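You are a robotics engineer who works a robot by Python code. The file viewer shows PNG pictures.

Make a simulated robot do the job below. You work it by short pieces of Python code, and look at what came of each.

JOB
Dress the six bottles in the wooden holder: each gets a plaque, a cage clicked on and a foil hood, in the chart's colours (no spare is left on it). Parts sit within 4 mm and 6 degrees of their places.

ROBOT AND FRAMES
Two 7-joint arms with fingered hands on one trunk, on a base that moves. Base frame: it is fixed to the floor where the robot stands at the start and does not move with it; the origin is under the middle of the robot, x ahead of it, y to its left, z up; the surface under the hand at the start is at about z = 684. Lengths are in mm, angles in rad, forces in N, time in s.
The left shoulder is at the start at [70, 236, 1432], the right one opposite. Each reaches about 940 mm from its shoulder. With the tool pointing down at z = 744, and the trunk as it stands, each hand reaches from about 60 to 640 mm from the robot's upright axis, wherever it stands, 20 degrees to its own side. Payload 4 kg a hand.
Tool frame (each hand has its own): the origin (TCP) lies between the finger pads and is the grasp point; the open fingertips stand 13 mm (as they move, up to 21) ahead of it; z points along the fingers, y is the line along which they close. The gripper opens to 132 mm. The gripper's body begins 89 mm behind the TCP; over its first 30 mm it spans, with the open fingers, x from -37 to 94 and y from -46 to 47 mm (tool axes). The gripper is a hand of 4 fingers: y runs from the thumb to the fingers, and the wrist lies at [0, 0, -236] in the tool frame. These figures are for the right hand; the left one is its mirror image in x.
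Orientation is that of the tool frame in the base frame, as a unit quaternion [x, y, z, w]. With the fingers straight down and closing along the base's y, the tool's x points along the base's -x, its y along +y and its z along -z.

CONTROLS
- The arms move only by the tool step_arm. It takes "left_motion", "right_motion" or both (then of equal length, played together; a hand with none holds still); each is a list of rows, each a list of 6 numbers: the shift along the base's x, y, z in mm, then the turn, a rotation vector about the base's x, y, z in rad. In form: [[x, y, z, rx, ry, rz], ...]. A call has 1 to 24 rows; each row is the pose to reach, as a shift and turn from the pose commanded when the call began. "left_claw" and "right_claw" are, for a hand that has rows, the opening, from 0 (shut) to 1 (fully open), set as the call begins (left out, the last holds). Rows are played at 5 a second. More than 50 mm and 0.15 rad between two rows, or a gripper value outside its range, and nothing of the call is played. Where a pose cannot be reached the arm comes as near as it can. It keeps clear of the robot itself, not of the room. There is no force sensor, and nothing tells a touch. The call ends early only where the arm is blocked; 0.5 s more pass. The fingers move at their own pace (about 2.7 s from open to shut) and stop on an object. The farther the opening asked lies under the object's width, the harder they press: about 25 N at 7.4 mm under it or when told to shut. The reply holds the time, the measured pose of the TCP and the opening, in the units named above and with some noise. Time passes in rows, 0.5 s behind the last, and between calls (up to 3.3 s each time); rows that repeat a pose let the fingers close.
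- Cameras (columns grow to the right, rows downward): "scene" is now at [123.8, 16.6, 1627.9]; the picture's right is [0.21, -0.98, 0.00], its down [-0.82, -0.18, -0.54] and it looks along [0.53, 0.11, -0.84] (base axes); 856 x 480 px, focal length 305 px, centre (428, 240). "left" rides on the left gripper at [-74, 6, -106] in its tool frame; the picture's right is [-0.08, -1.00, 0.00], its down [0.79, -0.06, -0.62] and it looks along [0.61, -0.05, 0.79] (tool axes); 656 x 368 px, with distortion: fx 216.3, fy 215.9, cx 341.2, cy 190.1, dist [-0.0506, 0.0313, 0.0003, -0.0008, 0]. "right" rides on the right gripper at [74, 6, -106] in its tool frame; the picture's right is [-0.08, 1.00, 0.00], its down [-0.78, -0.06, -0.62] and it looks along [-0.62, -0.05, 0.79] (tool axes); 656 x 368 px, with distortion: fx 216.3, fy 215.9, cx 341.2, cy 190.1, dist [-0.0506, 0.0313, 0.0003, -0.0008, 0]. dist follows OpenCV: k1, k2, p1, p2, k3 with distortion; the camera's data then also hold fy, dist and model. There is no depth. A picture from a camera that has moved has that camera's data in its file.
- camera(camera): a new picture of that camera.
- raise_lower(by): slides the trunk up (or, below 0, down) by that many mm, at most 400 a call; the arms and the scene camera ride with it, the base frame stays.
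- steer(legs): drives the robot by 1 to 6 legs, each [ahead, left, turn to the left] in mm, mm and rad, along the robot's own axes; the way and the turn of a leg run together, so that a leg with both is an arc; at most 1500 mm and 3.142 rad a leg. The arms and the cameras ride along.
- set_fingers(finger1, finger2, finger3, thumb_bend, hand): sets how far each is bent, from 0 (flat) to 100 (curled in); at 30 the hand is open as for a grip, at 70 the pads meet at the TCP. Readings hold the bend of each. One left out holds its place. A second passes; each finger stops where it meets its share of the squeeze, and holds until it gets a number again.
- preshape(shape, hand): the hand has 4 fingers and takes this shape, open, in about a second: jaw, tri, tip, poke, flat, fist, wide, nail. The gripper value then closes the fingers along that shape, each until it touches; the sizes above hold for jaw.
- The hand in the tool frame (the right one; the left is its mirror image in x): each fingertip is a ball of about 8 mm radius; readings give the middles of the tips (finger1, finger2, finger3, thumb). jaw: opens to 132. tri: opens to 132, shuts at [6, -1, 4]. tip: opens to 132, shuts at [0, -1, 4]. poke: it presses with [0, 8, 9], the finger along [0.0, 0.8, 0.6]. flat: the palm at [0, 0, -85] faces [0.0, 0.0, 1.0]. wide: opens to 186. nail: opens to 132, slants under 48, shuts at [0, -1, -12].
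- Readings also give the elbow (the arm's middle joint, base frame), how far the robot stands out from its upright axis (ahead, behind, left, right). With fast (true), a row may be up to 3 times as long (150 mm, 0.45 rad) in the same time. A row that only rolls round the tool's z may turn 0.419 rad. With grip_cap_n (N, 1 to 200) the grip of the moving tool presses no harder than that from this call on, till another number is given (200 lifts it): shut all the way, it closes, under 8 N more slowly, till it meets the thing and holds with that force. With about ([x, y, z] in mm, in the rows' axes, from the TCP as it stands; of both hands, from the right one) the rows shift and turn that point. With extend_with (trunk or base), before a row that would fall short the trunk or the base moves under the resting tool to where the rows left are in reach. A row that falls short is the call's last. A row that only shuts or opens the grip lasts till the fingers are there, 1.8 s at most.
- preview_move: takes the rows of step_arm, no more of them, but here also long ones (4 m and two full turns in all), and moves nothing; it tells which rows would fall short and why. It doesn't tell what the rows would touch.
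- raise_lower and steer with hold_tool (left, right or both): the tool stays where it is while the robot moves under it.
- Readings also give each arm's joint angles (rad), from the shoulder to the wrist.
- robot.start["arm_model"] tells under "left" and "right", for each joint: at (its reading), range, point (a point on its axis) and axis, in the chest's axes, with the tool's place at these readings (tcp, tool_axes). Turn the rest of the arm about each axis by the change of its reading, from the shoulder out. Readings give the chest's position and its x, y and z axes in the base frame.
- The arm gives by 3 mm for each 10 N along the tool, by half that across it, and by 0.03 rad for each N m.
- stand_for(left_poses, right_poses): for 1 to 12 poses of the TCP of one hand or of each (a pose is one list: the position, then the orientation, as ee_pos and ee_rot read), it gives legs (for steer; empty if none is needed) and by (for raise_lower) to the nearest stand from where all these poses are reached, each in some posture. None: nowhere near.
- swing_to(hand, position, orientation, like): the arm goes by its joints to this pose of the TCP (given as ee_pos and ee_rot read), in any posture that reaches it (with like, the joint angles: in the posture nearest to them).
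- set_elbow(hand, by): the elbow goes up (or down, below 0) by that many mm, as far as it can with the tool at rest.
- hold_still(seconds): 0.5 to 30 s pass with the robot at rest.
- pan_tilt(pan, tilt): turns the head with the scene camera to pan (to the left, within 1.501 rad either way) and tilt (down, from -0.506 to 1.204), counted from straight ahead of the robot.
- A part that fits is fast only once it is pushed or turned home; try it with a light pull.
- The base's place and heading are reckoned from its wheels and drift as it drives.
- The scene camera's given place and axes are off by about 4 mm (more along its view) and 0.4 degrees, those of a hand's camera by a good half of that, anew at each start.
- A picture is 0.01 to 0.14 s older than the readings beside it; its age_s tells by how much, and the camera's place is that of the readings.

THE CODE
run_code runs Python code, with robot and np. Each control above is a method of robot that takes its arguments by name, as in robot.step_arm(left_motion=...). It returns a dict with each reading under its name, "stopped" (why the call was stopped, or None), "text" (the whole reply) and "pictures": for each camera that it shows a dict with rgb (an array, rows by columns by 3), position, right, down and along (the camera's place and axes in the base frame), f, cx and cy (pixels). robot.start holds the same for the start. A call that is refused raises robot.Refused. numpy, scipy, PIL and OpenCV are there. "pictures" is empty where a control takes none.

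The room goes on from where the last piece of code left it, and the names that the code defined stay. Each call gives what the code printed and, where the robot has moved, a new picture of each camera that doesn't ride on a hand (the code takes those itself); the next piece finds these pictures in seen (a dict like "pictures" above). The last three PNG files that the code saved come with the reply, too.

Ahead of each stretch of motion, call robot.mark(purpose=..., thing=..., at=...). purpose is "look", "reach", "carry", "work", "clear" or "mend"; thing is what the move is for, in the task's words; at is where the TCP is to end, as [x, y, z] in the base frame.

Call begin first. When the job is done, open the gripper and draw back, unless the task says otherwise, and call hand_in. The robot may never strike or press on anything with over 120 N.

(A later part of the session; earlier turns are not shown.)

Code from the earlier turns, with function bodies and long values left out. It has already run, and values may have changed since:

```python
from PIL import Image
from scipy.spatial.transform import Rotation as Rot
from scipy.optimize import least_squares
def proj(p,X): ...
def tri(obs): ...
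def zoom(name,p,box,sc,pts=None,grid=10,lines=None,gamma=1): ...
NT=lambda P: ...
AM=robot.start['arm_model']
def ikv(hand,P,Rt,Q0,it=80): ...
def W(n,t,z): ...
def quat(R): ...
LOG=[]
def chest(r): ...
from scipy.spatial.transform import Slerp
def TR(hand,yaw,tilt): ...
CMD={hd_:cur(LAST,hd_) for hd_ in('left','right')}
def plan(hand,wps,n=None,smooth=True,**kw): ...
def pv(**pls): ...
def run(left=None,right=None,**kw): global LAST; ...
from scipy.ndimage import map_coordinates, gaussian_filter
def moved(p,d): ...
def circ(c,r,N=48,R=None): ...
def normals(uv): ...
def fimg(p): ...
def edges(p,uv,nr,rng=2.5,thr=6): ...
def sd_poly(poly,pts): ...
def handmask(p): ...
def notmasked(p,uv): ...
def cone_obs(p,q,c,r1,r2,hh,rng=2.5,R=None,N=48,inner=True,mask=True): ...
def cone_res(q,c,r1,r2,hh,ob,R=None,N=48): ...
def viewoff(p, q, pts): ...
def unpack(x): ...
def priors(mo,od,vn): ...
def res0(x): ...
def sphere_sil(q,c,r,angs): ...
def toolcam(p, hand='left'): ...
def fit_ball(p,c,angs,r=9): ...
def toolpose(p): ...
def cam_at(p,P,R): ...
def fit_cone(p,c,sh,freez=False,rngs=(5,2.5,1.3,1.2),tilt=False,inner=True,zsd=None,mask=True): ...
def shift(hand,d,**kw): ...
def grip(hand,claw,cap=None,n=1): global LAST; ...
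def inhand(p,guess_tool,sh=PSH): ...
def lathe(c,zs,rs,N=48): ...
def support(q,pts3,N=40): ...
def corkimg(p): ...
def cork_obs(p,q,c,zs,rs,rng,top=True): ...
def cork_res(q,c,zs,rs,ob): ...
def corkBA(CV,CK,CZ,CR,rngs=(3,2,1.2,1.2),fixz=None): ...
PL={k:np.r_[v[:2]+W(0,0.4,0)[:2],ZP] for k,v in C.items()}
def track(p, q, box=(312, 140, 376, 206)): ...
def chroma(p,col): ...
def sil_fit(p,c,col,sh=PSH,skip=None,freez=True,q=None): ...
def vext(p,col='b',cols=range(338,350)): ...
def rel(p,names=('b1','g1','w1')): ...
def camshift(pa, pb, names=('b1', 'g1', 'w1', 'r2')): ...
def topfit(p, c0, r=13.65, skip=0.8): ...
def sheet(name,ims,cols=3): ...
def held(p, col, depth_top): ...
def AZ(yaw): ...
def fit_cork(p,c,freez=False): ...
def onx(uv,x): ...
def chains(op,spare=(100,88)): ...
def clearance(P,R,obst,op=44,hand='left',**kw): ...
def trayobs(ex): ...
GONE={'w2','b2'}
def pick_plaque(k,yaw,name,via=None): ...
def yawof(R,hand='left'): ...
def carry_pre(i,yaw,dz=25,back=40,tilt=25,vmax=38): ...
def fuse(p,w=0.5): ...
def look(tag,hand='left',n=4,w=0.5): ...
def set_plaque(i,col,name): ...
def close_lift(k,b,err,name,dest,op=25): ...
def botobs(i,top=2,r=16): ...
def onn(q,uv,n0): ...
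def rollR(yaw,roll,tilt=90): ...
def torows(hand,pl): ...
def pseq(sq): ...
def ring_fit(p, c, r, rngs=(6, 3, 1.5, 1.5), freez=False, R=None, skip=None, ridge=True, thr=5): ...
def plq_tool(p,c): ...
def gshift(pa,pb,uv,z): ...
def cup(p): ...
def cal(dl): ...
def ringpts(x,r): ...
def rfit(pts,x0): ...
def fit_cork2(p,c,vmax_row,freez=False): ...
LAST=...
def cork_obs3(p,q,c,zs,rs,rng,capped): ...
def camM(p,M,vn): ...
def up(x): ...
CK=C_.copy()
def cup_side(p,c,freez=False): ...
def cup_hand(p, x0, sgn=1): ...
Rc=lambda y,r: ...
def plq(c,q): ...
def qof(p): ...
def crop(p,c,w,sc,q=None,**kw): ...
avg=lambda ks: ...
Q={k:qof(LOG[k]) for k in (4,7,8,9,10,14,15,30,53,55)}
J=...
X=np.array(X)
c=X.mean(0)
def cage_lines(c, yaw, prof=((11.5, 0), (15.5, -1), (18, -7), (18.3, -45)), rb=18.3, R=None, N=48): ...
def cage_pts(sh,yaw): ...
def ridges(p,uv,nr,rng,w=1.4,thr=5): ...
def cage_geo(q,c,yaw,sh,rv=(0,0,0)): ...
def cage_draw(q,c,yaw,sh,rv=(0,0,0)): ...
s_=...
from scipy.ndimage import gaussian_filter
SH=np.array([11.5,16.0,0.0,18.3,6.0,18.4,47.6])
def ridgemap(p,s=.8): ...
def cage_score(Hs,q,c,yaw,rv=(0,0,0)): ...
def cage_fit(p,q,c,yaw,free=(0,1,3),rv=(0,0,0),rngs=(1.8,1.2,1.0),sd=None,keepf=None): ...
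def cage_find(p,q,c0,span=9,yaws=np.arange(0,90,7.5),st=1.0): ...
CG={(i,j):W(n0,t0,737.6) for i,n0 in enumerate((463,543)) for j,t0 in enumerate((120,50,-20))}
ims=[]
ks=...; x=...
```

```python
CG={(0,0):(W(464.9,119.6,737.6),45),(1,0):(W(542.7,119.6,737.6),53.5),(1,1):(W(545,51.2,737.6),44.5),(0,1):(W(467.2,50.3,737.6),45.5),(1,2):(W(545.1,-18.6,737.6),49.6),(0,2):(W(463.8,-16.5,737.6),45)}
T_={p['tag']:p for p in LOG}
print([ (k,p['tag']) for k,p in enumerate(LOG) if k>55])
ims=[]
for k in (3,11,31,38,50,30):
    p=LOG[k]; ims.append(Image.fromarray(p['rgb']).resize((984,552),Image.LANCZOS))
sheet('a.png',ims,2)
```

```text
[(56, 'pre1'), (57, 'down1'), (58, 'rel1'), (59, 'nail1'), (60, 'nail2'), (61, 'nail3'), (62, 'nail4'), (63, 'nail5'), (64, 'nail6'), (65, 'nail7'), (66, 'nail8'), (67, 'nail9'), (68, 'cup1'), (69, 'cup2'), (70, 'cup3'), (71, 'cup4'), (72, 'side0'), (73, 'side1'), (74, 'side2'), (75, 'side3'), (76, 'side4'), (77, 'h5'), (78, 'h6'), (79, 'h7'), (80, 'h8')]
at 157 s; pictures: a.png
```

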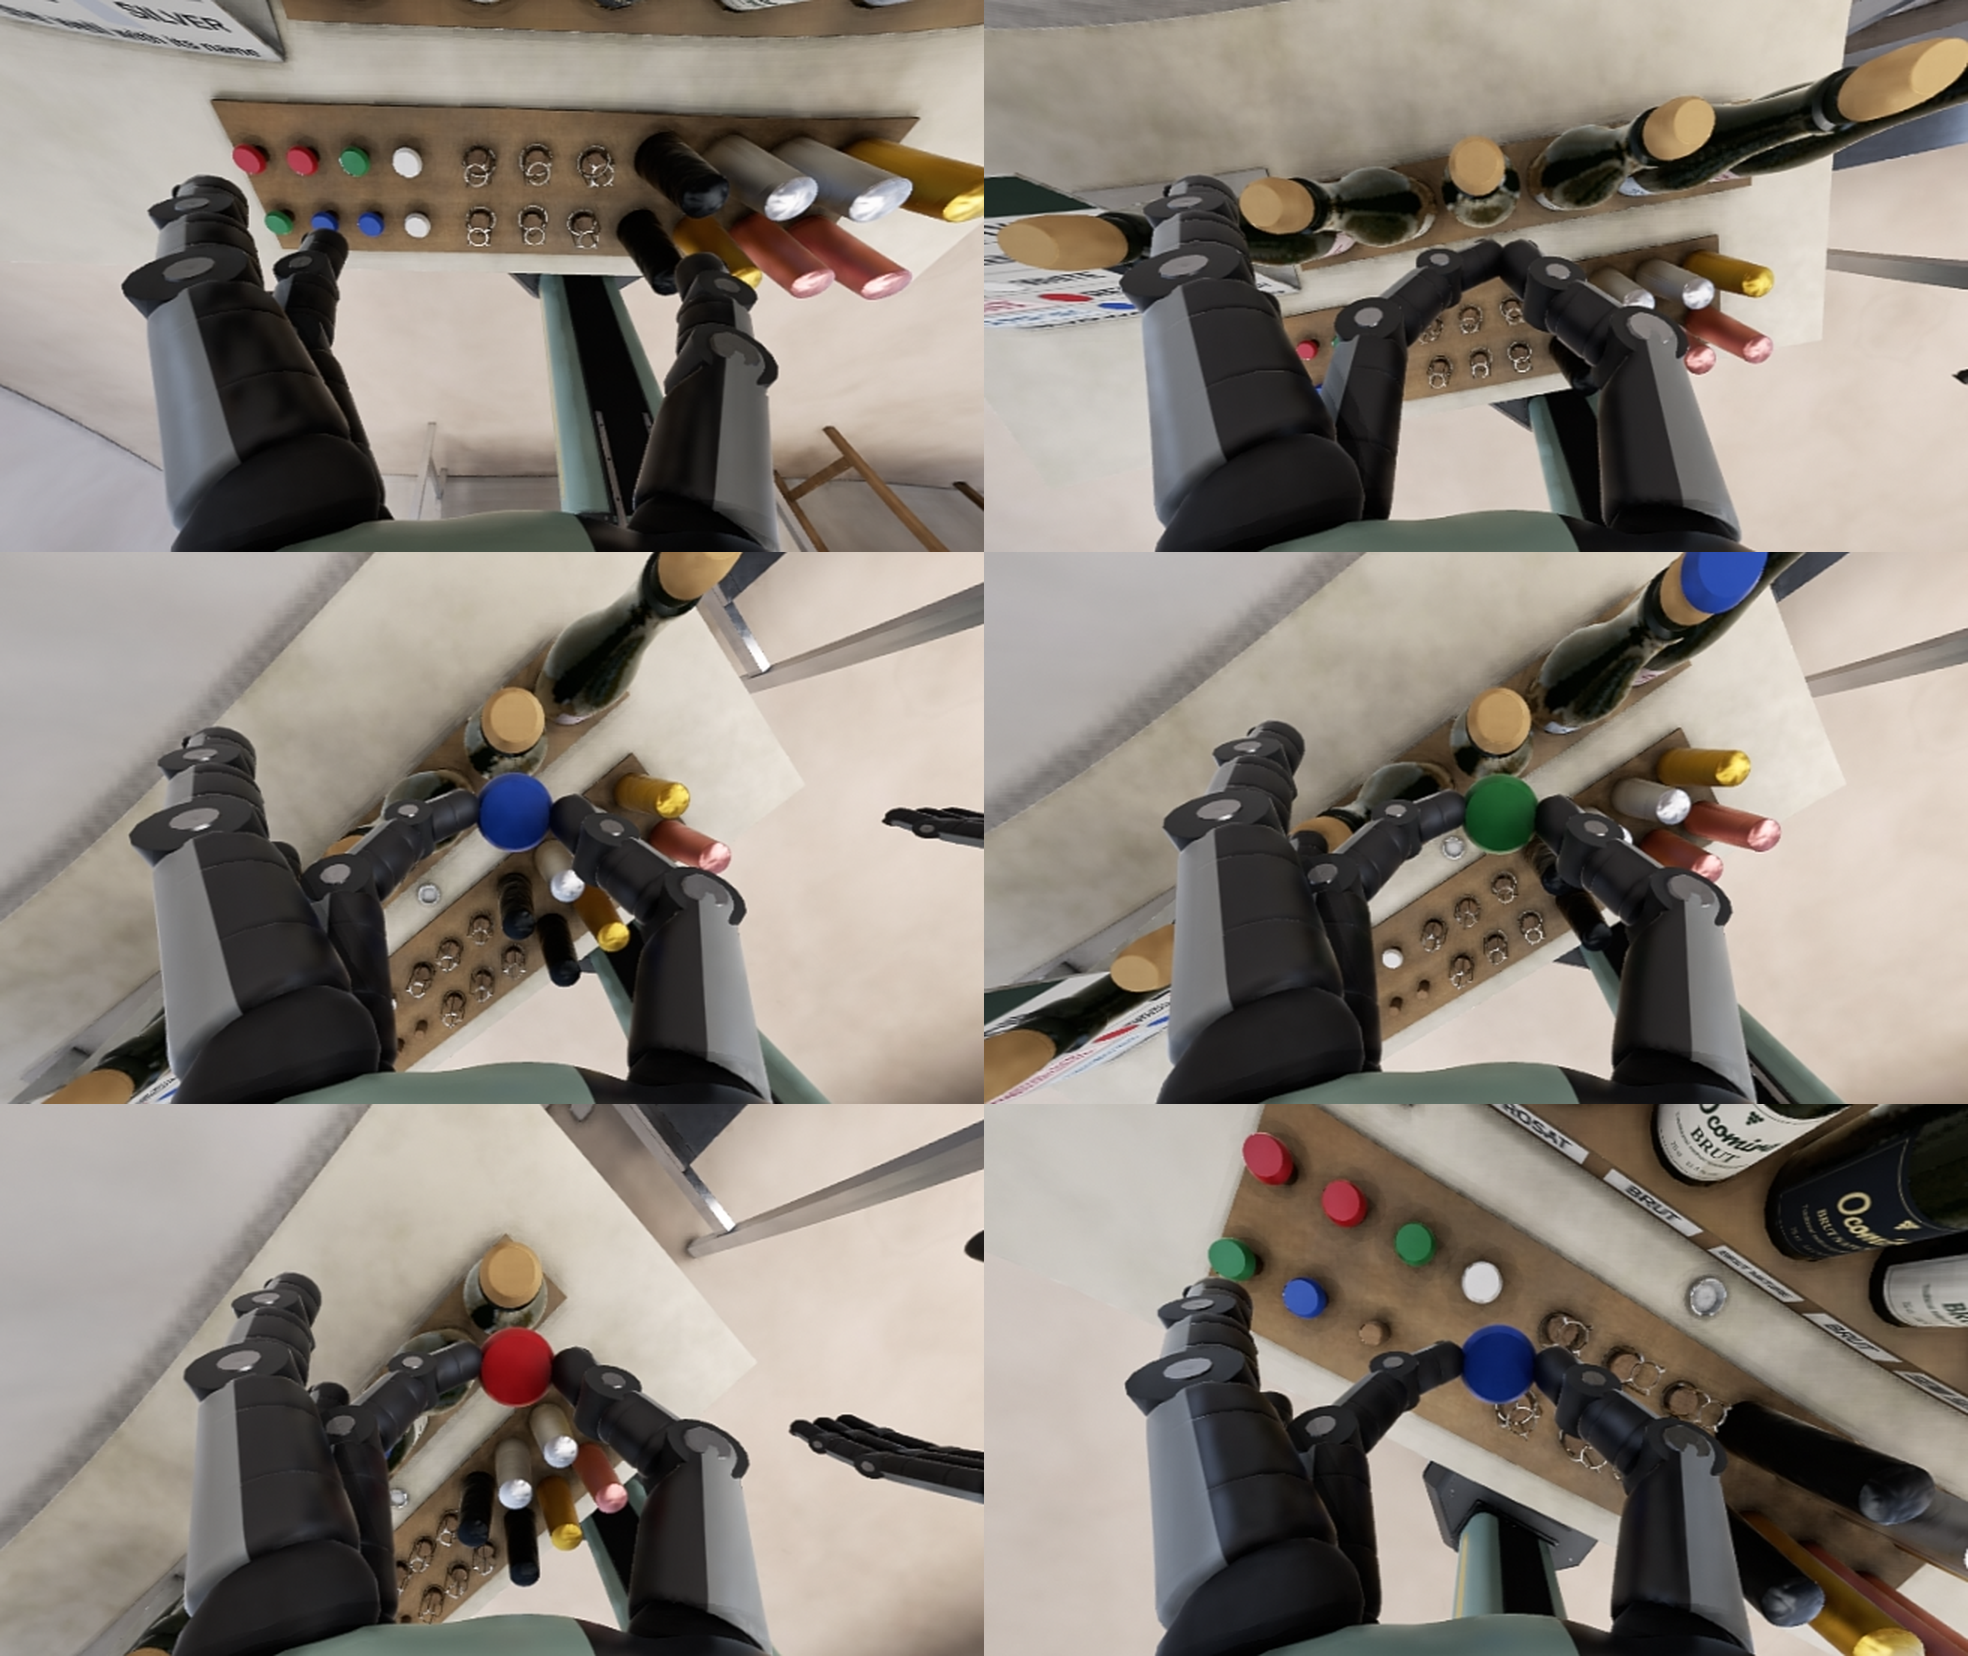

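```python
HO={'blackF':{3:(471.3,126.7),31:(345.3,246),50:(316,285),30:(608,260.7)},'silver1':{3:(527.3,131.3),31:(378.7,222),50:(343.3,259.3)},'silver2':{3:(586.7,132),50:(374,231.3),11:(475.3,195.3),38:(458.7,169.3)},
'goldF':{31:(448.7,164.7),11:(516,187.3),38:(500,144)},'blackN':{31:(376.7,279.3),50:(349.3,312),30:(538.7,330.7)},'goldN':{31:(408.7,256),50:(378,288)},'pink1':{3:(540.7,188.7),50:(408,262),11:(478,240),38:(482,210.7)},'pink2':{3:(590.7,188.7),31:(476.7,203.3),11:(515.3,232),38:(519.3,188)}}
HD={}
for nm,o in HO.items():
    x,res=tri([(qof(LOG[k]),np.array(uv)-.17) for k,uv in o.items()]); HD[nm]=x; print(nm,NT(x),res)
def hood_sil(q,c,hz,hr,N=60):
    u=support(q,lathe(c,hz,hr),N)[0]; return np.r_[u,u[:1]]
HZ=[0,3,120]; HR=[17,19.5,24]
ims=[]
for k,box,sc in ((3,(400,70,656,210),4),(30,(470,210,656,368),4),(38,(400,110,560,230),6),(50,(280,190,440,330),5)):
    p=LOG[k]; q=qof(p); ims.append(zoom(None,p,box,sc,gamma=.7,lines=[hood_sil(q,np.r_[c_[:2],809],HZ,HR) for c_ in HD.values()]).crop((0,0,1024,700)))
sheet('a.png',ims,2)
```

```text
blackF [[554.17 -96.   808.12]] [array([-0.3,  3.2]), array([-0.1,  0.1]), array([-0.7, -1.2]), array([ 0.3, -1.7])]
silver1 [[ 552.67 -174.1   810.15]] [array([-0.2,  1.8]), array([-0.9, -0.7]), array([-0. , -0.2])]
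silver2 [[ 551.32 -253.77  809.11]] [array([-1.7,  2.4]), array([-0.5, -0.2]), array([ 0.4, -0.8]), array([-0.3, -0.4])]
goldF [[ 549.09 -335.67  808.47]] [array([0.4, 0.2]), array([0.3, 0. ]), array([-0.7, -0.2])]
blackN [[457.71 -94.25 809.82]] [array([-0.4, -0. ]), array([ 0.2, -0.2]), array([0.3, 0.8])]
goldN [[ 455.03 -173.76  809.48]] [array([-0.1, -0.1]), array([0.1, 0.1])]
pink1 [[ 454.21 -254.98  808.97]] [array([0. , 1.2]), array([ 0.1, -0.3]), array([-0. , -0.9]), array([-0.6,  0.4])]
pink2 [[ 454.81 -334.35  808.74]] [array([-1. ,  1.7]), array([-0.5, -0. ]), array([ 0.2, -0.8]), array([-0.1, -0.5])]
at 157 s; pictures: none, as the robot has not moved
```

```python
sheet('b.png',[im.resize((880,600)) for im in ims],2)
```

```text
at 157 s; pictures: b.png
```

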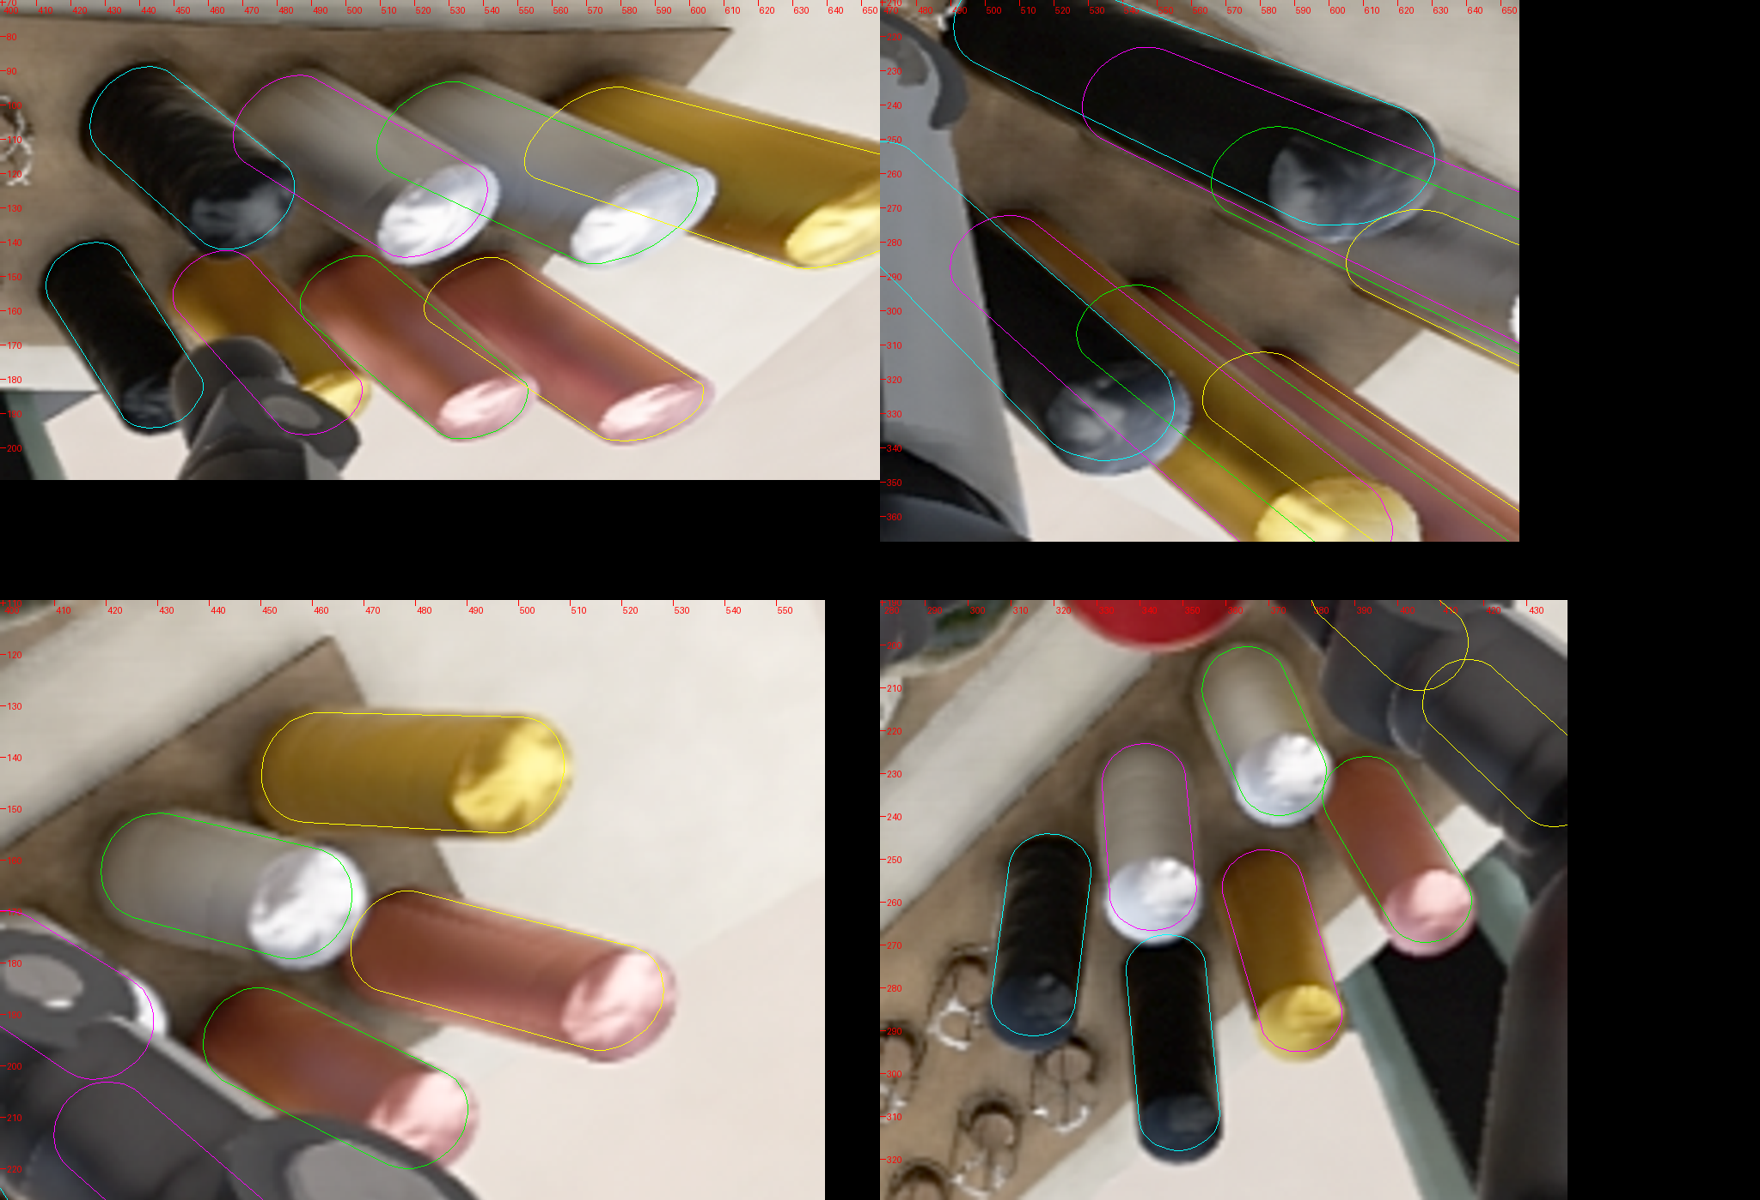

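```python
rs_=np.random.RandomState(0)
def sols(hand,P,R,N=150,mmin=.08,dz=0):
    cp,cR=chest(LAST); cp=cp+[0,0,dz]; lo,hi=np.array(AM[hand]['range']).T
    Q0=lo+(hi-lo)*rs_.rand(N,7)
    Qs,err,mg,pts=ikv(hand,np.tile(cR.T@(P-cp),(N,1)),np.tile(cR.T@R,(N,1,1)),Q0)
    ok=(err<1.5)&(mg>mmin); Qs,mg,pts=Qs[ok],mg[ok],pts[ok]; out=[]
    for i in np.argsort(-mg):
        if all(np.abs(Qs[i]-o[0]).max()>1.3 for o in out): out.append((Qs[i],mg[i],NT(cp+cR@pts[i,3])[0]))
    return out
np.set_printoptions(precision=2,suppress=True,linewidth=200)
for kk in [(1,0),(0,0),(1,2),(0,2)]:
    for yaw in(45,-45,135):
        for tilt in (0,25,45):
            o=sols('left',CG[kk][0]-[0,0,8],TR('left',yaw,tilt))
            print(kk,yaw,tilt,[(a.round(1).tolist(),round(b,2)) for a,b,c_ in o])
```

```text
(1, 0) 45 0 [([0.8, 0.8, -1.8, 1.5, -0.7, -0.4, -1.8], np.float64(0.75)), ([-0.2, -0.0, 0.2, 1.5, -0.0, -1.3, 2.3], np.float64(0.38))]
(1, 0) 45 25 [([0.6, 0.7, -1.6, 1.6, -0.5, -1.1, -1.9], np.float64(0.92)), ([-0.3, 0.2, -0.4, 1.5, 0.6, -1.0, 2.3], np.float64(0.62))]
(1, 0) 45 45 [([0.7, 0.5, -2.0, 1.4, -0.5, -1.4, -1.6], np.float64(0.59)), ([-0.3, 0.1, -0.5, 1.3, 1.0, -0.5, 2.2], np.float64(0.45))]
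(1, 0) -45 0 [([-0.1, 0.3, -0.0, 1.4, -0.8, -1.2, 1.7], np.float64(0.67))]
(1, 0) -45 25 [([-0.2, 0.8, -0.5, 1.5, -0.5, -0.4, 2.0], np.float64(0.97)), ([1.0, -0.3, 2.3, 1.5, 0.9, -0.9, -2.0], np.float64(0.14))]
(1, 0) -45 45 [([-0.2, 0.8, -0.7, 1.4, -0.1, 0.2, 2.0], np.float64(0.96)), ([0.7, -0.2, 2.0, 1.2, 1.0, -1.4, -2.0], np.float64(0.19)), ([0.4, -0.3, 1.9, 1.2, -1.1, -1.4, 0.1], np.float64(0.09))]
(1, 0) 135 0 [([0.8, 0.8, -1.8, 1.5, -0.7, -0.4, -0.2], np.float64(0.73)), ([-0.1, 0.3, -0.0, 1.4, -0.8, -1.2, -1.5], np.float64(0.67))]
(1, 0) 135 25 [([0.1, 0.2, -0.2, 1.1, -0.7, -1.6, -1.4], np.float64(0.41)), ([1.0, 0.3, -2.1, 1.0, -1.1, -0.1, 0.1], np.float64(0.34)), ([0.2, -0.1, -0.1, 0.9, 1.4, -1.2, 2.8], np.float64(0.1))]
(1, 0) 135 45 [([0.4, 0.1, -0.5, 0.6, -0.5, -1.7, -1.5], np.float64(0.32)), ([0.9, -0.2, 2.3, 0.4, 0.7, 1.1, 1.8], np.float64(0.21))]
(0, 0) 45 0 [([0.6, 0.9, -1.7, 1.6, -0.6, -0.6, -1.8], np.float64(0.82)), ([-0.4, -0.0, 0.2, 1.7, -0.1, -1.3, 2.4], np.float64(0.36))]
(0, 0) 45 25 [([0.5, 0.8, -1.8, 1.7, -0.2, -1.2, -2.0], np.float64(0.81)), ([-0.5, 0.3, -0.5, 1.6, 0.7, -0.9, 2.3], np.float64(0.67))]
(0, 0) 45 45 [([0.6, 0.5, -2.0, 1.5, -0.6, -1.5, -1.4], np.float64(0.48)), ([-0.5, 0.0, -0.5, 1.4, 1.0, -0.4, 2.1], np.float64(0.44))]
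(0, 0) -45 0 [([-0.4, 0.3, -0.0, 1.6, -0.7, -1.2, 1.7], np.float64(0.71))]
(0, 0) -45 25 [([-0.3, 0.9, -0.7, 1.7, -0.3, -0.3, 2.1], np.float64(0.84)), ([0.9, -0.3, 2.3, 1.6, 0.9, -1.0, -2.2], np.float64(0.13))]
(0, 0) -45 45 [([-0.3, 0.9, -1.0, 1.5, 0.1, 0.2, 2.1], np.float64(0.89)), ([2.8, 2.2, 2.2, 1.5, 0.1, 0.2, 2.1], np.float64(0.12)), ([0.5, -0.3, 1.9, 1.3, 1.0, -1.6, -2.0], np.float64(0.12)), ([0.5, -0.3, 2.3, 1.3, -1.0, -1.6, -0.3], np.float64(0.1))]
(0, 0) 135 0 [([0.6, 0.9, -1.7, 1.6, -0.6, -0.6, -0.2], np.float64(0.83)), ([-0.4, 0.3, -0.0, 1.6, -0.7, -1.2, -1.5], np.float64(0.69))]
(0, 0) 135 25 [([-0.1, 0.2, -0.2, 1.4, -0.5, -1.6, -1.6], np.float64(0.38)), ([0.9, 0.5, -2.0, 1.3, -1.1, -0.3, 0.2], np.float64(0.33))]
(0, 0) 135 45 [([0.3, 0.1, -0.3, 0.7, -1.2, -1.8, -0.8], np.float64(0.22)), ([0.1, 0.2, -0.6, 1.1, 0.1, -1.8, -1.9], np.float64(0.18)), ([0.8, -0.0, -2.3, 0.5, -1.4, 0.1, 0.0], np.float64(0.09))]
(1, 2) 45 0 [([0.9, 0.5, -1.8, 1.4, -0.8, -0.5, -1.5], np.float64(0.63)), ([-0.1, -0.0, -0.2, 1.5, 0.3, -1.3, 2.3], np.float64(0.35))]
(1, 2) 45 25 [([0.5, 0.4, -1.5, 1.4, -0.7, -1.3, -1.8], np.float64(0.75)), ([-0.0, 0.2, -0.9, 1.3, 0.9, -1.1, 2.5], np.float64(0.53))]
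(1, 2) 45 45 [([0.5, 0.2, -1.8, 1.2, -0.6, -1.5, -1.6], np.float64(0.48)), ([-0.1, -0.2, -0.8, 1.0, 1.2, -0.5, 2.2], np.float64(0.23))]
(1, 2) -45 0 [([0.0, 0.3, -0.5, 1.4, -0.8, -1.2, 2.1], np.float64(0.67)), ([1.1, 0.3, -2.3, 1.4, -0.7, -0.3, -2.8], np.float64(0.21))]
(1, 2) -45 25 [([-0.1, 0.6, -0.7, 1.6, -0.4, -0.6, 2.0], np.float64(0.96))]
(1, 2) -45 45 [([-0.2, 0.6, -0.8, 1.5, -0.1, -0.1, 1.9], np.float64(1.0))]
(1, 2) 135 0 [([0.0, 0.3, -0.5, 1.4, -0.8, -1.2, -1.1], np.float64(0.67))]
(1, 2) 135 25 [([0.3, 0.0, -0.4, 0.9, -0.8, -1.6, -1.1], np.float64(0.42)), ([0.9, -0.0, -2.1, 0.7, -1.2, -0.0, 0.1], np.float64(0.24))]
(1, 2) 135 45 []
(0, 2) 45 0 [([0.7, 0.6, -1.8, 1.6, -0.8, -0.7, -1.5], np.float64(0.66)), ([-0.4, -0.0, -0.3, 1.6, 0.4, -1.3, 2.4], np.float64(0.4))]
(0, 2) 45 25 [([0.4, 0.4, -1.6, 1.5, -0.7, -1.4, -1.7], np.float64(0.64)), ([-0.1, 0.2, -1.1, 1.5, 1.1, -1.1, 2.5], np.float64(0.35))]
(0, 2) 45 45 [([0.4, 0.2, -1.8, 1.3, -0.7, -1.7, -1.5], np.float64(0.35)), ([-0.3, -0.2, -0.7, 1.1, 1.2, -0.3, 2.1], np.float64(0.21))]
(0, 2) -45 0 [([-0.1, 0.4, -0.6, 1.6, -0.7, -1.2, 2.1], np.float64(0.77)), ([1.0, 0.4, -2.2, 1.6, -0.7, -0.5, -2.8], np.float64(0.23))]
(0, 2) -45 25 [([-0.3, 0.6, -0.6, 1.7, -0.2, -0.6, 1.9], np.float64(0.82))]
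(0, 2) -45 45 [([-0.2, 0.8, -1.1, 1.6, 0.2, -0.1, 2.0], np.float64(0.96)), ([2.9, 2.4, 2.2, 1.6, 0.1, -0.1, 1.9], np.float64(0.09))]
(0, 2) 135 0 [([-0.1, 0.4, -0.6, 1.6, -0.7, -1.2, -1.0], np.float64(0.77))]
(0, 2) 135 25 [([0.0, 0.1, -0.8, 1.2, 0.9, -1.7, -2.4], np.float64(0.33)), ([-0.0, 0.1, -0.5, 1.3, -0.5, -1.7, -1.3], np.float64(0.32)), ([0.9, 0.1, -2.1, 1.1, -1.2, -0.2, 0.4], np.float64(0.28))]
(0, 2) 135 45 [([0.3, -0.1, -0.8, 0.7, 0.6, -1.8, -2.2], np.float64(0.2))]
at 157 s; pictures: none, as the robot has not moved
```

```python
qn=np.array(LAST['left_joint angles'])
def sol1(hand,P,R,q0=None,dz=0):
    cp,cR=chest(LAST); cp=cp+[0,0,dz]; q0=np.array([-0.1,0.4,-0.7,1.6,0,-0.5,1.9]) if q0 is None else q0
    Qs,err,mg,pts=ikv(hand,(cR.T@(P-cp))[None],(cR.T@R)[None],q0,120); return Qs[0],err[0],mg[0],NT(cp+cR@pts[0,3])[0]
for i in range(6):
    for dz in(0,140):
        print(i,dz)
        for tilt in(25,45,65,90):
            s=''
            for yaw in(-65,-45,-25,0,25,45):
                q_,e,m,el=sol1('left',CK[i]+[0,0,dz],TR('left',yaw,tilt)); s+=' %4d:%s'%(yaw,('%.2f'%m if e<1.5 else ' -- '))
            print('   tilt',tilt,s)
```

```text
0 0
   tilt 25   -65:0.51  -45:0.31  -25:0.05    0: --    25:0.34   45:0.25
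   tilt 45   -65:0.72  -45:0.55  -25:0.44    0:0.52   25:0.47   45:0.41
   tilt 65   -65:0.83  -45:0.75  -25:0.71    0:0.51   25:0.52   45:0.34
   tilt 90   -65:0.65  -45:0.92  -25:0.80    0:0.75   25:0.66   45:0.36
0 140
   tilt 25   -65:0.30  -45:0.11  -25: --     0: --    25: --    45: -- 
   tilt 45   -65:0.52  -45:0.29  -25:0.03    0: --    25:0.26   45:0.11
   tilt 65   -65:0.65  -45:0.53  -25:0.42    0:0.24   25:0.23   45:0.15
   tilt 90   -65:0.78  -45:0.74  -25:0.58    0:0.36   25:0.37   45:0.36
1 0
   tilt 25   -65:0.39  -45:0.12  -25: --     0:0.34   25:0.28   45:0.15
   tilt 45   -65:0.61  -45:0.46  -25:0.41    0:0.41   25:0.48   45:0.03
   tilt 65   -65:0.78  -45:0.73  -25:0.54    0:0.44   25:0.45   45:0.17
   tilt 90   -65:0.91  -45:0.91  -25:0.78    0:0.70   25:0.48   45:0.19
1 140
   tilt 25   -65:0.20  -45: --   -25: --     0: --    25: --    45: -- 
   tilt 45   -65:0.37  -45:0.11  -25: --     0:0.20   25:0.19   45: -- 
   tilt 65   -65:0.55  -45:0.43  -25:0.27    0:0.14   25:0.21   45:0.00
   tilt 90   -65:0.72  -45:0.62  -25:0.40    0:0.30   25:0.40   45:0.18
2 0
   tilt 25   -65:0.23  -45: --   -25:0.31    0:0.33   25:0.21   45:0.06
   tilt 45   -65:0.51  -45:0.41  -25:0.48    0:0.44   25:0.07   45: -- 
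   tilt 65   -65:0.74  -45:0.62  -25:0.48    0:0.49   25:0.26   45:0.00
   tilt 90   -65:0.92  -45:0.86  -25:0.73    0:0.70   25:0.29   45: -- 
2 140
   tilt 25   -65: --   -45: --   -25: --     0: --    25: --    45: -- 
   tilt 45   -65:0.21  -45: --   -25: --     0:0.23   25:0.02   45: -- 
   tilt 65   -65:0.46  -45:0.35  -25:0.20    0:0.20   25:0.04   45: -- 
   tilt 90   -65:0.71  -45:0.48  -25:0.34    0:0.34   25:0.28   45:0.00
3 0
   tilt 25   -65:0.12  -45:0.24  -25:0.36    0:0.31   25:0.16   45:0.02
   tilt 45   -65:0.46  -45:0.47  -25:0.52    0:0.57   25: --    45: -- 
   tilt 65   -65:0.74  -45:0.61  -25:0.53    0:0.49   25:0.07   45: -- 
   tilt 90   -65:0.93  -45:0.84  -25:0.78    0:0.48   25:0.06   45: -- 
3 140
   tilt 25   -65: --   -45: --   -25: --     0: --    25: --    45: -- 
   tilt 45   -65:0.09  -45: --   -25:0.32    0:0.23   25: --    45: -- 
   tilt 65   -65:0.42  -45:0.35  -25:0.25    0:0.20   25: --    45: -- 
   tilt 90   -65:0.66  -45:0.46  -25:0.39    0:0.48   25:0.07   45: -- 
4 0
   tilt 25   -65:0.10  -45:0.15  -25:0.30    0:0.32   25:0.17   45:0.06
   tilt 45   -65:0.48  -45:0.59  -25:0.61    0:0.49   25: --    45:0.01
   tilt 65   -65:0.77  -45:0.69  -25:0.70    0:0.26   25: --    45: -- 
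   tilt 90   -65:0.87  -45:0.81  -25:0.63    0:0.24   25: --    45: -- 
4 140
   tilt 25   -65: --   -45:0.05  -25:0.07    0:0.00   25: --    45: -- 
   tilt 45   -65:0.04  -45:0.10  -25:0.44    0:0.19   25: --    45: -- 
   tilt 65   -65:0.45  -45:0.44  -25:0.42    0:0.04   25: --    45: -- 
   tilt 90   -65:0.69  -45:0.54  -25:0.55    0:0.24   25: --    45: -- 
5 0
   tilt 25   -65:0.11  -45:0.11  -25:0.16    0:0.13   25:0.01   45: -- 
   tilt 45   -65:0.53  -45:0.44  -25:0.41    0:0.26   25:0.00   45: -- 
   tilt 65   -65:0.68  -45:0.63  -25:0.49    0:0.19   25: --    45: -- 
   tilt 90   -65:0.66  -45:0.58  -25:0.37    0: --    25: --    45: -- 
5 140
   tilt 25   -65: --   -45:0.03  -25:0.09    0:0.09   25:0.01   45: -- 
   tilt 45   -65:0.13  -45:0.08  -25:0.31    0:0.23   25:0.01   45: -- 
   tilt 65   -65:0.54  -45:0.57  -25:0.53    0: --    25: --    45: -- 
   tilt 90   -65:0.74  -45:0.68  -25:0.43    0:0.00   25: --    45: --
at 157 s; pictures: none, as the robot has not moved
```

```python
print({k:NT(v)[0].round(1).tolist() for k,v in PL.items()},GONE)
CGONE=set(); HGONE=set()
def tray2(ex=None,gone=None):
    gone=CGONE if gone is None else gone
    o={k:(v-[0,0,1],11) if k in GONE else (v,16) for k,v in PL.items()}
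    for kk,(c_,y) in CG.items():
        if kk==ex: continue
        o[kk]=(np.r_[c_[:2],703],14) if kk in gone else (c_+[0,0,1],19.5)
    for nm,c_ in HD.items():
        if nm!=ex and nm not in HGONE: o[nm]=(np.r_[c_[:2],812],24)
    o['board']=(W(500,0,689),900)
    for j in range(6): o['b%d'%j]=(np.r_[CK[j][:2],900],44); o['n%d'%j]=(CK[j]+[0,0,3],20)
    return o
PC=np.array([0,-.6,4.5])
order=[(1,0),(1,1),(1,2),(0,1),(0,2),(0,0)]
for m,kk in enumerate(order):
    for yaw in (CG[kk][1]-90,CG[kk][1]):
        s=''
        for tilt in(25,35,45):
            R=TR('left',yaw,tilt); P=CG[kk][0]-[0,0,11]-R@PC
            s+=' | %d: %.0f %s'%(tilt,*clearance(P,R,tray2(kk,set(order[:m])),op=50,spare=(100,88,78)))
        print(kk,yaw,s)
for yaw in(-65,-55,-45,-35):
    s=''
    for tilt in(25,35,45,55):
        R=TR('left',yaw,tilt); P=CK[3]+[0,0,2.5-11-4]-R@PC
        s+=' | %d: %.0f %s'%(tilt,*clearance(P,R,botobs(3,4,19.5),op=50,spare=(100,88,78)))
    print(yaw,s)
```

```text
{'r1': [546.7, 378.7, 720.0], 'r2': [546.2, 319.4, 720.0], 'g1': [545.9, 259.7, 720.0], 'w1': [545.7, 200.0, 720.0], 'g2': [467.4, 379.5, 720.0], 'b1': [466.6, 319.6, 720.0], 'b2': [466.3, 260.1, 720.0], 'w2': [466.1, 200.3, 720.0]} {'r1', 'r2', 'g2', 'b2', 'g1', 'w2'}
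(1, 0) -36.5  | 25: 0 w1 | 35: -2 w1 | 45: -5 w1
(1, 0) 53.5  | 25: -9 (0, 0) | 35: -11 (0, 0) | 45: -17 (0, 0)
(1, 1) -45.5  | 25: 16 (0, 1) | 35: 10 (0, 1) | 45: 4 (0, 1)
(1, 1) 44.5  | 25: -9 (0, 0) | 35: -9 (0, 0) | 45: -10 (0, 0)
(1, 2) -40.4  | 25: 17 (1, 1) | 35: 16 (1, 1) | 45: 10 (0, 2)
(1, 2) 49.6  | 25: -13 blackF | 35: -22 blackF | 45: -28 blackF
(0, 1) -44.5  | 25: 1 (0, 0) | 35: -4 (0, 0) | 45: -8 (0, 0)
(0, 1) 45.5  | 25: 11 (0, 2) | 35: 7 (0, 2) | 45: 2 (0, 2)
(0, 2) -45  | 25: 19 (0, 1) | 35: 17 board | 45: 14 board
(0, 2) 45  | 25: -12 blackN | 35: -22 blackN | 45: -29 blackN
(0, 0) -45  | 25: 9 w1 | 35: 7 w1 | 45: 6 w1
(0, 0) 45  | 25: 21 board | 35: 17 board | 45: 14 board
-65  | 25: 35 B2 | 35: 24 B2 | 45: 12 B2 | 55: -1 B2
-55  | 25: 25 B2 | 35: 16 B2 | 45: 6 B2 | 55: -4 B2
-45  | 25: 13 B2 | 35: 6 B2 | 45: -1 B2 | 55: -6 B2
-35  | 25: 1 B2 | 35: -4 B2 | 45: -7 B2 | 55: -8 B2
at 157 s; pictures: none, as the robot has not moved
```

```python
def cage_pose(c,yaw,tilt=35,dep=11):
    R=TR('left',yaw,tilt); return c-[0,0,dep]-R@PC,R
def minclear(pl,obst,op=50,P0=None):
    PP=np.array(pl[0]); RR=Rot.from_matrix(pl[1]); out=[]
    if P0 is not None: PP=np.r_[[P0[0]],PP]; RR=Rot.from_matrix(np.r_[[P0[1]],pl[1]])
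    s=np.linspace(0,len(PP)-1,3*len(PP)); Rs=Slerp(np.arange(len(PP)),RR)(s).as_matrix()
    Ps=np.c_[[np.interp(s,np.arange(len(PP)),PP[:,k]) for k in range(3)]].T
    r=[clearance(P,R,obst,op=op,spare=(100,88)) for P,R in zip(Ps,Rs)]; i=int(np.argmin([a[0] for a in r])); return round(r[i][0],1),r[i][1],round(s[i],1)
Pg,Rg=cage_pose(CG[(0,0)][0],45)
P0,R0=CMD['left']
wps=[(P0-R0[:,2]*45+[0,0,3],R0),(W(590,15,985),TR('left',28,72)),(W(490,95,850),TR('left',42,42)),(Pg+[0,0,28],Rg)]
pl=plan('left',wps,vmax=44,v0=12,v1=8,acc=12)
ob=tray2((0,0)); ob.pop('n2'); print(minclear(pl,ob),len(pl[0])); ok=pv(left=pl)
```

```text
(np.float64(17.1), 'n3', np.float64(0.0)) 14
preview 14 rows: ok
at 157 s; pictures: scene
```

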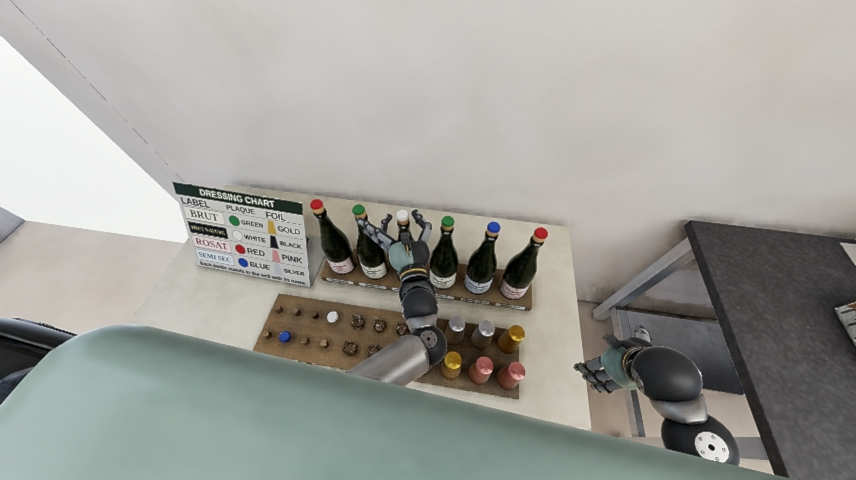

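```python
robot.mark(purpose='reach',thing='cage',at=[float(x) for x in Pg])
run(left=pl,left_claw=50/132)
def cage_look(tag,c,yaw,find=True,free=(0,1,3),**kw):
    p=look(tag,n=6); q=p['q']
    if find: x,s,e,n=cage_find(p,q,c,span=5)
    else: x,e,n=cage_fit(p,q,c,yaw,free=free,**kw); s=0
    print(tag,'cage',NT(x[:3])[0],'yaw %.1f tilt'%x[3],x[4:],'score %.1f res %.2f n %d'%(s,e,n),'P',NT(p['P'])[0]); return p,x
def show(name,p,x,box=(250,110,440,280),sc=5,extra=[]):
    a=zoom(None,p,box,sc,gamma=.75); b=zoom(None,p,box,sc,gamma=.75,lines=cage_draw(p['q'],x[:3],x[3],SH,(x[4],x[5],0))+extra); sheet(name,[a,b],2)
p,x=cage_look('c0hover',*CG[(0,0)]); show('a.png',p,x)
```

```text
left t 160.3 NT [458.84 118.71 759.8 ] meas-cmd [-3.82 -0.45  1.51] [ 0.05  0.16 -0.47] open 49.9 q [-0.578, -0.014, -0.316, 1.7, 0.888, -0.576, 1.916] chest z 1432.6
c0hover cage [467.57 120.   737.6 ] yaw 44.6 tilt [0. 0.] score 4.8 res 0.20 n 107 P [460.12 118.44 759.23]
at 160 s; pictures: scene, a.png
```

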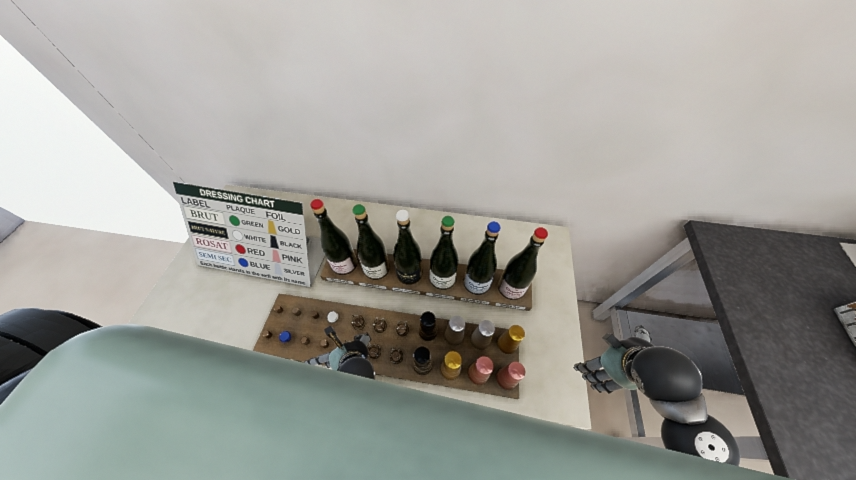

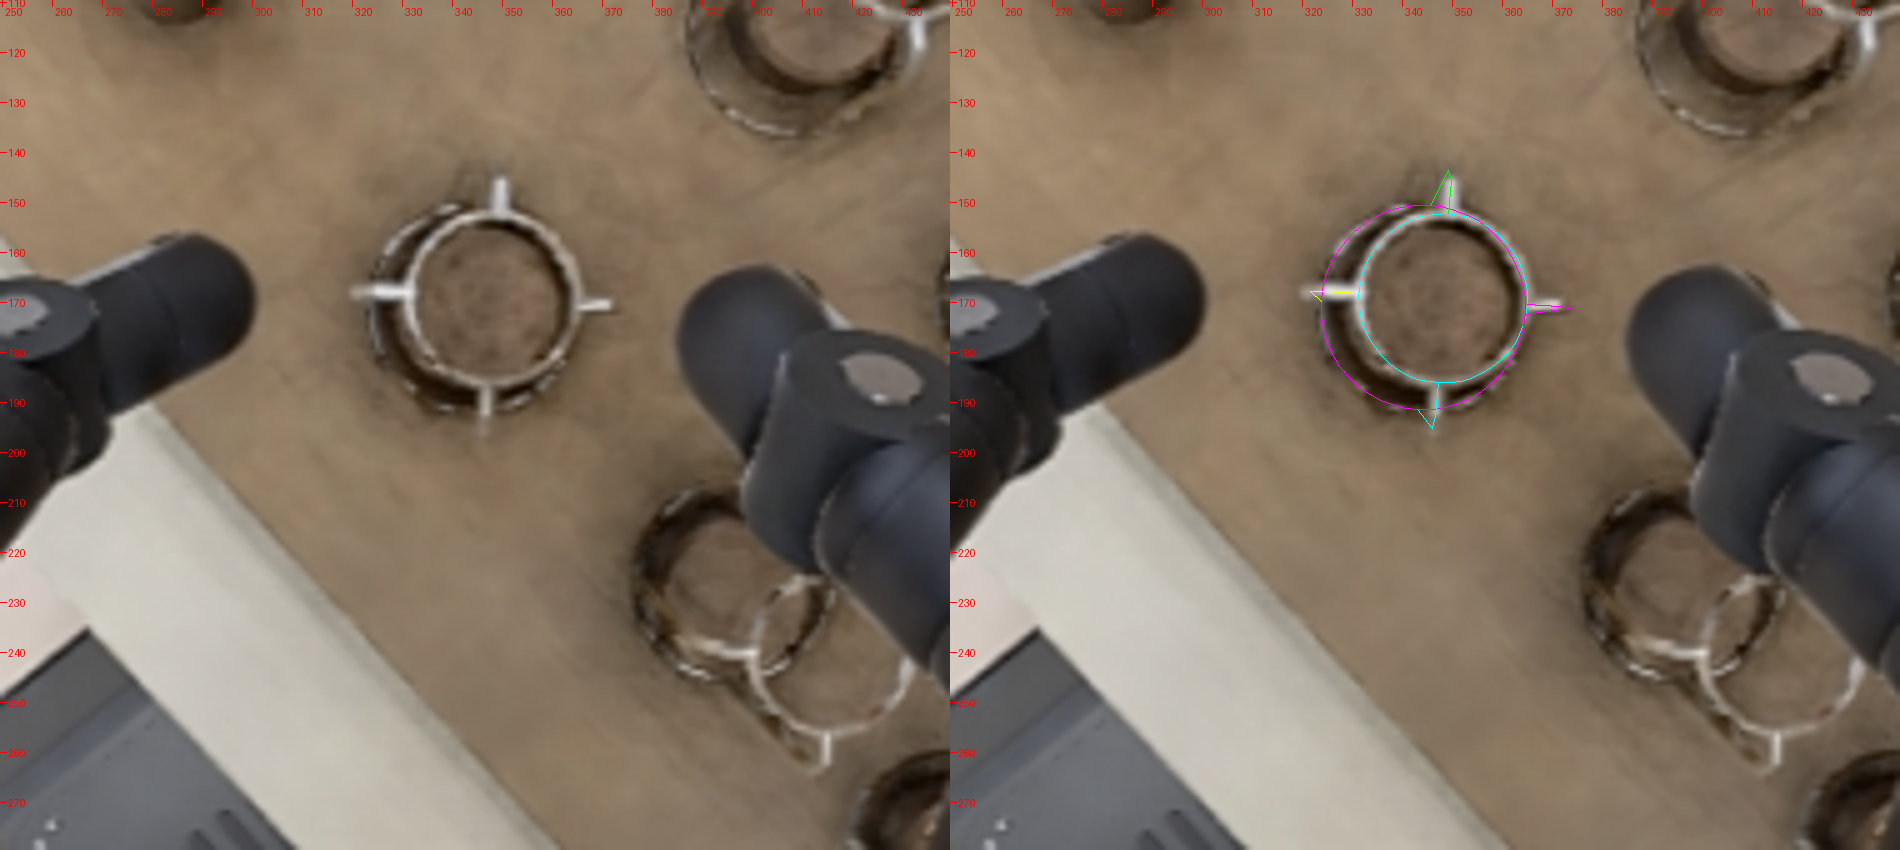

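```python
def to_cage(p,x,dep=11):
    return x[:3]-[0,0,dep]-(p['P']+p['R']@PC)
d=to_cage(p,x); print(NT(d))
P0,R0=CMD['left']
run(left=plan('left',[(P0+d*[.85,.85,.4],R0),(P0+d,R0)],vmax=14,v0=10,v1=6,acc=6))
p,x=cage_look('c0down',x[:3],x[3],find=False,free=(0,1,3),rngs=(3,1.8,1.2,1)); print(NT(to_cage(p,x)))
x2,e,n=cage_fit(p,p['q'],x[:3],x[3],free=(0,1,2,3)); print('free z',NT(x2[:3]),e)
show('a.png',p,x)
```

```text
[[  5.21   0.16 -28.94]]
left t 161.4 NT [465.   117.75 730.4 ] meas-cmd [-2.62 -1.31  1.06] [ 0.19  0.36 -0.39] open 49.9 q [-0.524, -0.03, -0.291, 1.574, 0.833, -0.532, 1.981] chest z 1432.6
c0down cage [466.31 120.3  737.6 ] yaw 45.2 tilt [0. 0.] score 0.0 res 0.30 n 109 P [466.19 118.1  730.28]
[[-2.12  0.8   0.01]]
free z [[466.34 120.34 736.17]] 0.20833917903807744
at 161 s; pictures: scene, a.png
```

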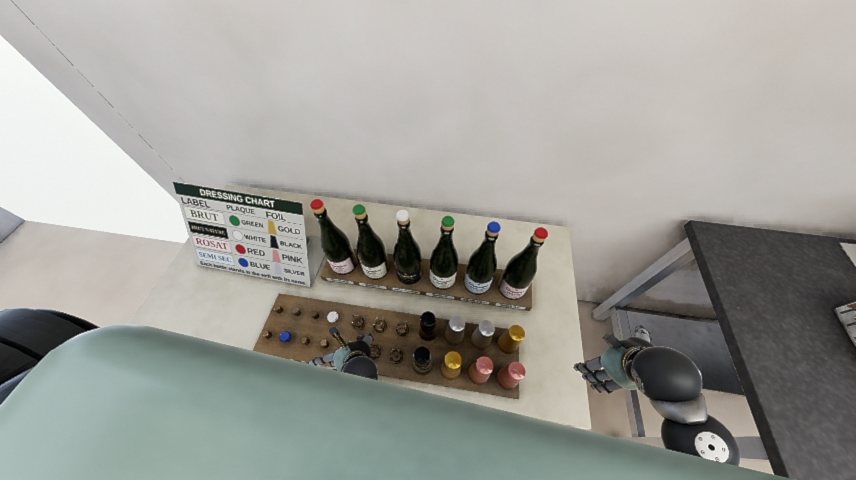

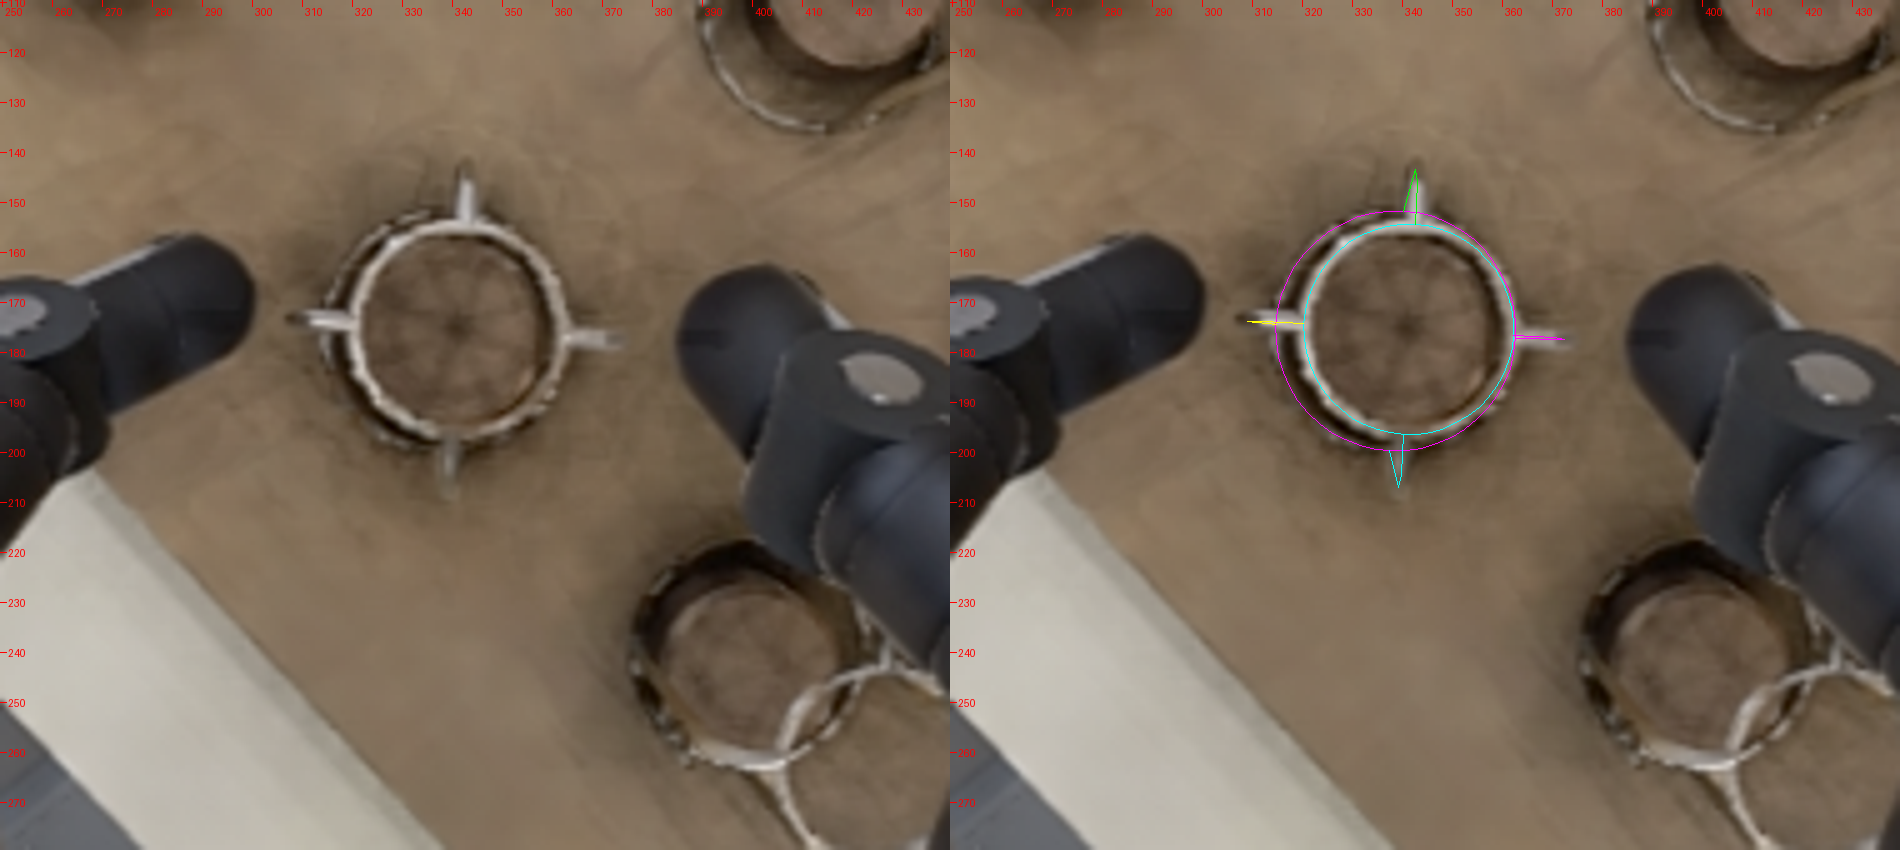

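```python
d=to_cage(p,x)*.8+[0,0,-1]
P0,R0=CMD['left']
pl=(np.array([P0+d]*3),np.array([R0]*3))
run(left=pl,left_claw=32/132,grip_cap_n=200)
print(LAST['left_fingertips'],LAST['left_bend'])
p,x=cage_look('c0grip',x[:3],x[3],find=False,free=(0,1,2,3,4,5),rngs=(3,1.8,1.2,1)); print(NT(to_cage(p,x)))
show('a.png',p,x)
```

```text
left t 162.5 NT [465.05 118.77 728.6 ] meas-cmd [-1.01 -0.51  0.25] [ 0.19  0.36 -0.39] open 35.9 q [-0.525, -0.026, -0.29, 1.573, 0.827, -0.531, 1.986] chest z 1432.6
[[-23.1, 98.3, -8.9], [-0.9, 25.6, 3.9], [23.1, 98.1, -8.3], [0.4, -26.4, 2.4]] [6.0, 60.0, 6.0, 59.0]
c0grip cage [465.84 119.88 736.56] yaw 44.3 tilt [-0.94 -2.78] score 0.0 res 0.18 n 133 P [464.9  118.82 729.14]
[[-1.3  -0.34  0.11]]
at 162 s; pictures: scene, a.png
```

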